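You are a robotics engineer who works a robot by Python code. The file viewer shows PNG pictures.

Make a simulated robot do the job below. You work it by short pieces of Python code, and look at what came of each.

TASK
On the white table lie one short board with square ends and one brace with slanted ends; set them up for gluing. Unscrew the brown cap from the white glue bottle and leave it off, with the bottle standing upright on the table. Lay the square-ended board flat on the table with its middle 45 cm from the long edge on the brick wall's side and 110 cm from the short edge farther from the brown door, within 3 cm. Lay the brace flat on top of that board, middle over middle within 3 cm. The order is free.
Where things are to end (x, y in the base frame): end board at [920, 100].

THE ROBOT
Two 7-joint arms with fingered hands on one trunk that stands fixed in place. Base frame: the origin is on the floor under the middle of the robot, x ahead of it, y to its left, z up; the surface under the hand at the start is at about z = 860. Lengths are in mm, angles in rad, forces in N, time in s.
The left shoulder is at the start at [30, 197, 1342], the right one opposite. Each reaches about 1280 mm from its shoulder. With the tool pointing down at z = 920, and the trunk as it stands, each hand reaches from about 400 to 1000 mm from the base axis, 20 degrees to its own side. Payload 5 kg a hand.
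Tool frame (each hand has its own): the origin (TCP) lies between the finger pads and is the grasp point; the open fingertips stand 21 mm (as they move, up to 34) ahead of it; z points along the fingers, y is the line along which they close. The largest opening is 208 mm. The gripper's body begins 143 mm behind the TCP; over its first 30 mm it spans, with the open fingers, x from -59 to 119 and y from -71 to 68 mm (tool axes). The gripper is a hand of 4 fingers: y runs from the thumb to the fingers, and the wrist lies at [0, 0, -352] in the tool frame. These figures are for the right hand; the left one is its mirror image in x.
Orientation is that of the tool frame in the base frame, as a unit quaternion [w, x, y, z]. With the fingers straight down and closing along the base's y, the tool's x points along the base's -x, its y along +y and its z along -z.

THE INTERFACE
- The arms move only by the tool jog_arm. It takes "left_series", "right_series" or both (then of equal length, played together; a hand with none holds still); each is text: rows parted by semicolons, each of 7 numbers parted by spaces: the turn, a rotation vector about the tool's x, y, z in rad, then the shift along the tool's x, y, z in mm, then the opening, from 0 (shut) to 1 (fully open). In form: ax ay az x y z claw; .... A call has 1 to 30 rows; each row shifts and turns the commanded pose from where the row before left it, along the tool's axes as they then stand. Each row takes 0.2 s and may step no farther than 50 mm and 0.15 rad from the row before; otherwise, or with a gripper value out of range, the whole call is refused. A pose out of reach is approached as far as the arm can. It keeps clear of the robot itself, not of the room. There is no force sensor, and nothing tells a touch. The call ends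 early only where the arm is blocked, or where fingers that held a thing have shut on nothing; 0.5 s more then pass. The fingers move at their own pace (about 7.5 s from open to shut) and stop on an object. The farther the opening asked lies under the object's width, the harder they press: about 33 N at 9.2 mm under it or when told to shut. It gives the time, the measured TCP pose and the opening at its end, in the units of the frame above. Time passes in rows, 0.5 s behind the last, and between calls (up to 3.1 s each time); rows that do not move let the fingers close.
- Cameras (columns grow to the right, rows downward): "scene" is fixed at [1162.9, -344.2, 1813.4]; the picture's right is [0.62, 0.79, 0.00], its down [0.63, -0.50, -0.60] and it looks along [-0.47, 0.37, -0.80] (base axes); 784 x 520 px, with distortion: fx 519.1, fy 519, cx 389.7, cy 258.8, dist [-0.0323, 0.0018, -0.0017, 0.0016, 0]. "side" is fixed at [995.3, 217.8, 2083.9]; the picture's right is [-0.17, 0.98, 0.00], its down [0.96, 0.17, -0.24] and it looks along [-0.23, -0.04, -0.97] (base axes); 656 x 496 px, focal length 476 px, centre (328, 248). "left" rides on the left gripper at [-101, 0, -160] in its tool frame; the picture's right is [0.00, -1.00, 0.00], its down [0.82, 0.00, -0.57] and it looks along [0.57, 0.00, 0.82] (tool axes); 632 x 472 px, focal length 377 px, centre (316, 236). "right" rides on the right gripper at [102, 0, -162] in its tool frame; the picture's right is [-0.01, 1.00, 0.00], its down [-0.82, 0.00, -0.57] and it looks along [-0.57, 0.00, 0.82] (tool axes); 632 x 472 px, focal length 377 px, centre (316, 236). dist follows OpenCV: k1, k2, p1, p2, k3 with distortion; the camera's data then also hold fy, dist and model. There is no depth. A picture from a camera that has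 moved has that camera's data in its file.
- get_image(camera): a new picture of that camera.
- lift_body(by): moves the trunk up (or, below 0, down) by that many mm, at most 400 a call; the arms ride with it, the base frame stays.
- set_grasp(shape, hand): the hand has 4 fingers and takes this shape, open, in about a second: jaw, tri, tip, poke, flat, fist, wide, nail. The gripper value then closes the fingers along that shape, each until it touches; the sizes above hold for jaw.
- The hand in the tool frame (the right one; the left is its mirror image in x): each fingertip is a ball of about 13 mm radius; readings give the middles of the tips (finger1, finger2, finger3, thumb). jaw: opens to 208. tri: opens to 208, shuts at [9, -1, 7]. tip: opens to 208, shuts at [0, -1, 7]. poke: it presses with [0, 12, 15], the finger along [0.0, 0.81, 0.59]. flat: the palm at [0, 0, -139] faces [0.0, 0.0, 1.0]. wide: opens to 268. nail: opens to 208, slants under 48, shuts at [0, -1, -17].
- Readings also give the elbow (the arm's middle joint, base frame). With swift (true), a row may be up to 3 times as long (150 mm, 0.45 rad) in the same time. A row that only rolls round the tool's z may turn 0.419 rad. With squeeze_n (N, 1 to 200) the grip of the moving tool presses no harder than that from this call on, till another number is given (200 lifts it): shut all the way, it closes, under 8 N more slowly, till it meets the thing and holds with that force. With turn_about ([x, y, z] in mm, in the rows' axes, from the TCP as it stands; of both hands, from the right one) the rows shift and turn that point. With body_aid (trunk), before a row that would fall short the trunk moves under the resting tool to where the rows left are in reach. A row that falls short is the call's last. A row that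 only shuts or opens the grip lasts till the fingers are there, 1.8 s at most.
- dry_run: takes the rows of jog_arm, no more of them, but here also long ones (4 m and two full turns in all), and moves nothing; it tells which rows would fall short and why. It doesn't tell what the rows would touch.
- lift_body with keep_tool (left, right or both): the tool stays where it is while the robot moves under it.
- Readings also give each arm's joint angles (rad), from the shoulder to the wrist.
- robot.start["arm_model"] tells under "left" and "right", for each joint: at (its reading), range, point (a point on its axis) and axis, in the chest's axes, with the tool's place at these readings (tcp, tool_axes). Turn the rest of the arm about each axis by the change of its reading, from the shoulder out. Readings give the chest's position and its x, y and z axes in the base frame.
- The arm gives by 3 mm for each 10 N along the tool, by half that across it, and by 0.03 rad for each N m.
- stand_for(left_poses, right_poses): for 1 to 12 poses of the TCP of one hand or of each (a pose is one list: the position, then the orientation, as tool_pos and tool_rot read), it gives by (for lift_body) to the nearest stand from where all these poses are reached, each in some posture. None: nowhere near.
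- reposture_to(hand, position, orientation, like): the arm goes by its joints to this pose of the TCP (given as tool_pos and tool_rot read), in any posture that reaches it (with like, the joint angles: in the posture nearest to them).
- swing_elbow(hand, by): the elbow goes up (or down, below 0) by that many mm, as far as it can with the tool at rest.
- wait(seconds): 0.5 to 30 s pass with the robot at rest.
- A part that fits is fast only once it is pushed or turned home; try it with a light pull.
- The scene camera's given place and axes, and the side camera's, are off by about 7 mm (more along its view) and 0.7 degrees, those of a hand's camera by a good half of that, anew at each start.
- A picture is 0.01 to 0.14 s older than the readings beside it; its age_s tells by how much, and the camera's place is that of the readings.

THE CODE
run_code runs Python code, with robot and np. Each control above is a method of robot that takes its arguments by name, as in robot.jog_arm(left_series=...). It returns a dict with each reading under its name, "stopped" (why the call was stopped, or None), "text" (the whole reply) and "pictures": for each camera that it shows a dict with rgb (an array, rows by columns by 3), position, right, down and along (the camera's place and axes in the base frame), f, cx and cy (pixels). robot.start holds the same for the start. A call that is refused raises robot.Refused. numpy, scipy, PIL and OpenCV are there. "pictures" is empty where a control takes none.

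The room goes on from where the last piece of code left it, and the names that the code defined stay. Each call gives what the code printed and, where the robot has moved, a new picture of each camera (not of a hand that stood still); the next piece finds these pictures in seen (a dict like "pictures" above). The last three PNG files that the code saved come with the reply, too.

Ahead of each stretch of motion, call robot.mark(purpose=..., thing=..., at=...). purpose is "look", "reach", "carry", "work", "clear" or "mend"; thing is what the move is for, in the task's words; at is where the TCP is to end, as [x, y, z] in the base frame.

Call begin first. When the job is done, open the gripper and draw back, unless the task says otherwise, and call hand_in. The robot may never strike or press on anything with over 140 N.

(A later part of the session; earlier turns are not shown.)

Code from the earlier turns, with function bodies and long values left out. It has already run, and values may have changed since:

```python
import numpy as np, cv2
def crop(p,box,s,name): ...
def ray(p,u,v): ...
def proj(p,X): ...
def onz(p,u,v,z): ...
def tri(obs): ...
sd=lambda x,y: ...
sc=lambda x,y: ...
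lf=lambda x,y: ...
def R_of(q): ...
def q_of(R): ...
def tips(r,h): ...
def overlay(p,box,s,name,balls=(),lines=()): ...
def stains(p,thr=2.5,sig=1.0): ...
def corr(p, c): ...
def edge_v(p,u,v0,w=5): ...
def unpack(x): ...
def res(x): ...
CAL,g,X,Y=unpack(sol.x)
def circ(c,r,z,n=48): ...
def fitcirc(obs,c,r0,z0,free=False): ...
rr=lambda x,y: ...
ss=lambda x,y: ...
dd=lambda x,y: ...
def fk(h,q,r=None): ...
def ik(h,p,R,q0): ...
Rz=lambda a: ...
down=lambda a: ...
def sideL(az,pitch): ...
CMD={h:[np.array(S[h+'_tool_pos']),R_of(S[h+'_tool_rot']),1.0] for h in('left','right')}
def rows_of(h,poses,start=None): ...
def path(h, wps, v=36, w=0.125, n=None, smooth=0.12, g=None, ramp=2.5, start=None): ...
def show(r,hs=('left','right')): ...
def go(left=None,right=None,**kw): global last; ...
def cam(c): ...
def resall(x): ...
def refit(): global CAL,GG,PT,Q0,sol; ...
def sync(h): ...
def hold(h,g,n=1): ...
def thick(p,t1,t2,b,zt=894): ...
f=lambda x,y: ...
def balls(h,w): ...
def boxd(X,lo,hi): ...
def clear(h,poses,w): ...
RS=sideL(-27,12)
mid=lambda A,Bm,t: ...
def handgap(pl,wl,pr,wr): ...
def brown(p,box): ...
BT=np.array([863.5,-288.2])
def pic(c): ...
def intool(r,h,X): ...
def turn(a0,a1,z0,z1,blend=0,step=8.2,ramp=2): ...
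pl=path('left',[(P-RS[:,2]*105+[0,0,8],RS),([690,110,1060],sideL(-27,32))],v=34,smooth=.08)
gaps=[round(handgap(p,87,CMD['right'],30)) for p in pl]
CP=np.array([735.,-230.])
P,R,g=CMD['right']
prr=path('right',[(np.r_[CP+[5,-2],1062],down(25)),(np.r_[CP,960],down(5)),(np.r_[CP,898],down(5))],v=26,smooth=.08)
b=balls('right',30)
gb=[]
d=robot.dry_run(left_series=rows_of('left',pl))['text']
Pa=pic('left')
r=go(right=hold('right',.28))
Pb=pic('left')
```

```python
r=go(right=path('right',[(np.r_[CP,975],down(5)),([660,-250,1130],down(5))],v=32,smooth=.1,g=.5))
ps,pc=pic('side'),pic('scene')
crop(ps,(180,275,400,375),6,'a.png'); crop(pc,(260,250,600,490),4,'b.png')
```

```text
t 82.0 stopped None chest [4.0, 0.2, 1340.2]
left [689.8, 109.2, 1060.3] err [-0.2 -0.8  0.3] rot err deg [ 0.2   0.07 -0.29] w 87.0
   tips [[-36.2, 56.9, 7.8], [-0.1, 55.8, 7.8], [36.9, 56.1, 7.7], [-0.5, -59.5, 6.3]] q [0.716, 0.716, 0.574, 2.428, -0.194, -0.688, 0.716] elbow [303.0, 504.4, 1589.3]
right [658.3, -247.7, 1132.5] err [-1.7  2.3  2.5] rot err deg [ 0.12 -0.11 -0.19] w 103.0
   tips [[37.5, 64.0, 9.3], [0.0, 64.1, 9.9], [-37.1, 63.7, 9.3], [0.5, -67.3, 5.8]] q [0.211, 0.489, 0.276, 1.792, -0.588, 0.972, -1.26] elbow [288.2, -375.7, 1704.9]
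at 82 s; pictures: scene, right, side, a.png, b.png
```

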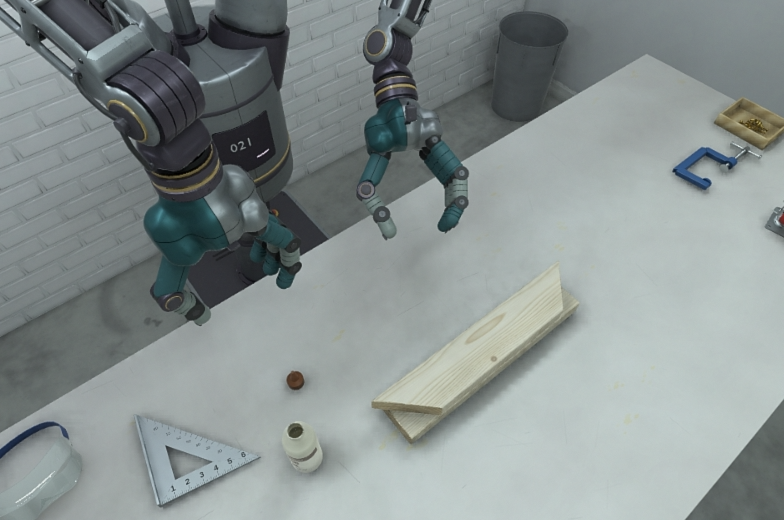

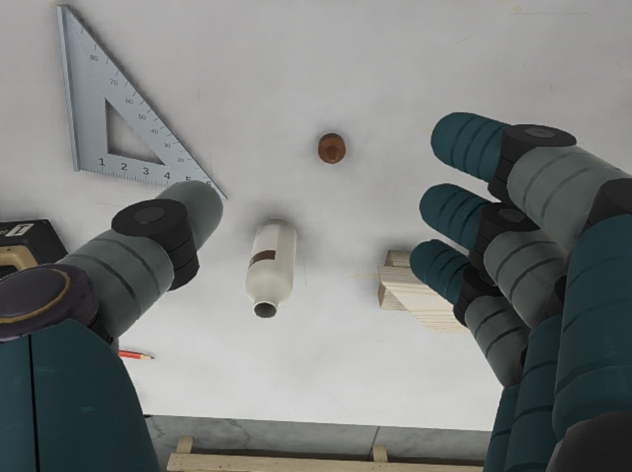

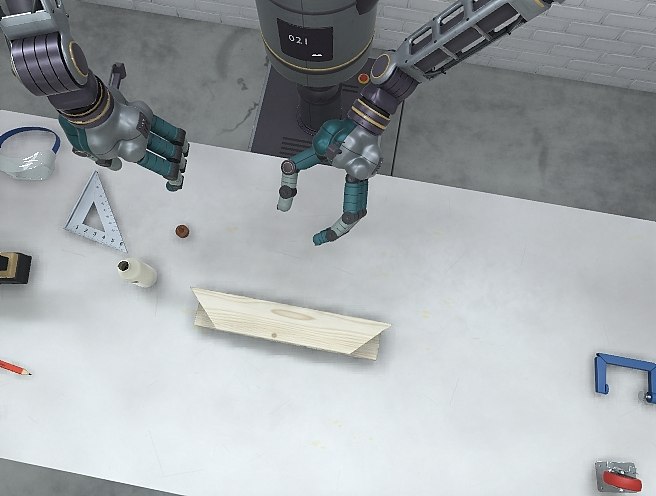

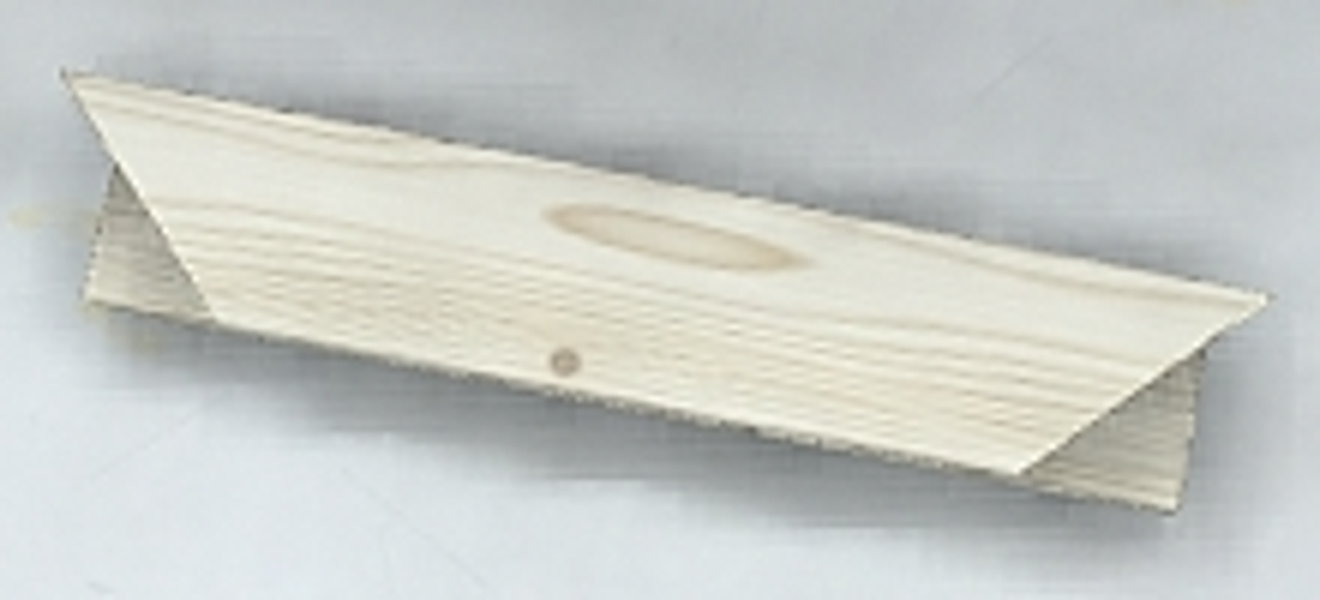

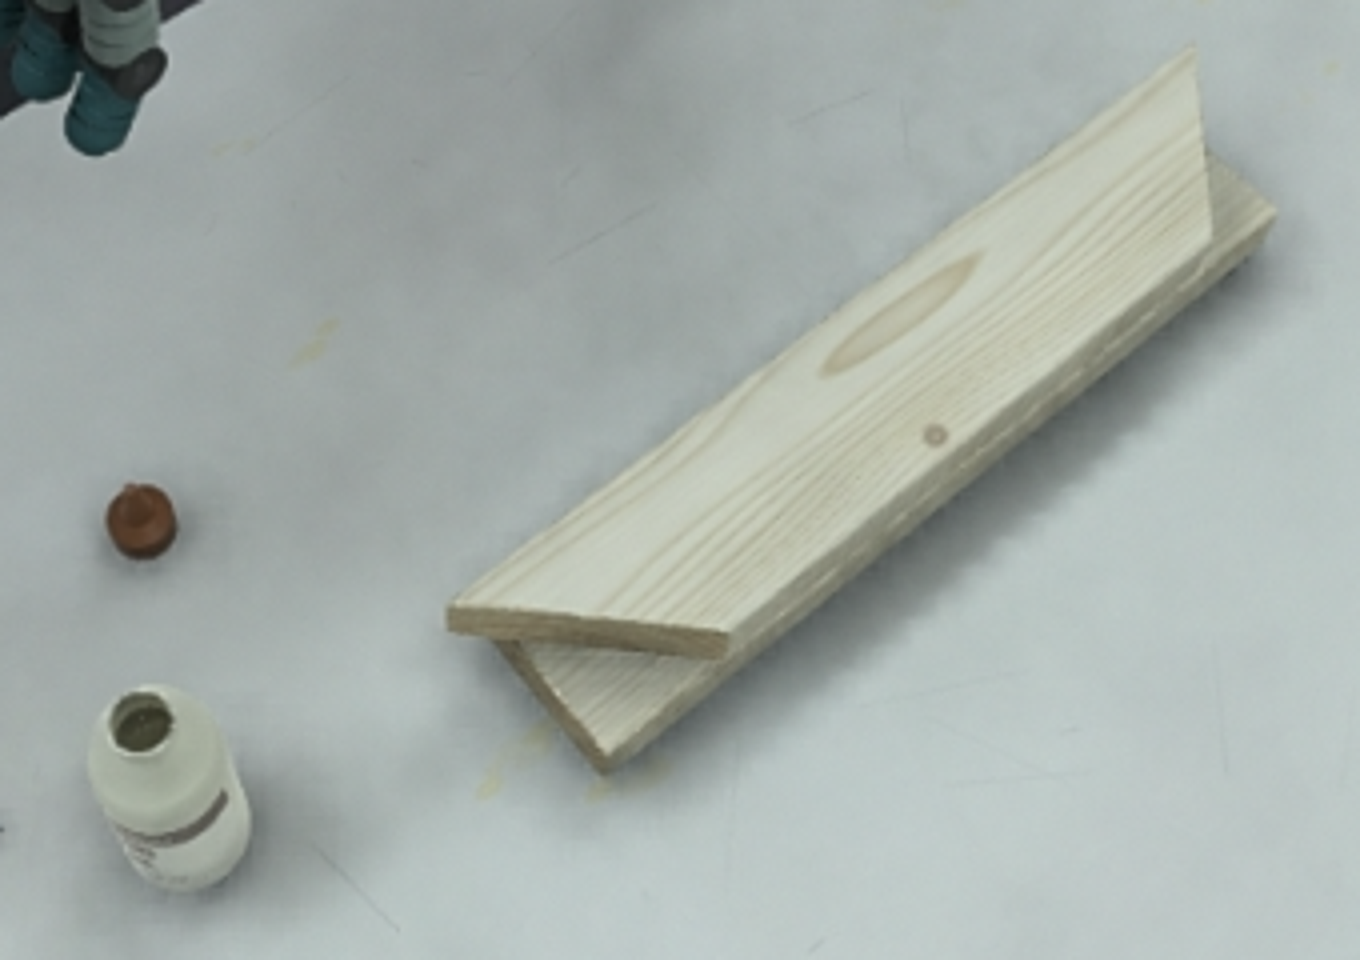

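```python
A,C=corr(ps,CAL['side']),corr(pc,CAL['scene'])
T=lambda a,c:tri([(A,180+a[0]/6,275+a[1]/6),(C,260+c[0]/4,250+c[1]/4)])[0]
br=np.array([T((62,70),(447,604)),T((217,320),(730,632)),T((1018,472),(1212,236)),T((1273,297),(1195,43))])
bo=np.array([T((85,298),(606,757)),T((1176,510),(1278,212))])
print(br,br.mean(0)); print(bo,bo.mean(0)-[44,0,0])
```

```text
[[ 875.05 -148.8   930.05]
 [ 962.63  -61.44  935.53]
 [ 962.17  260.09  936.04]
 [ 876.87  348.46  932.27]] [919.18  99.58 933.47]
[[ 961.68 -128.2   890.69]
 [ 964.37  327.13  894.2 ]] [919.03  99.46 892.44]
at 82 s; pictures: none, as the robot has not moved
```

Request:
hand_in()

```text
Handed in.
```

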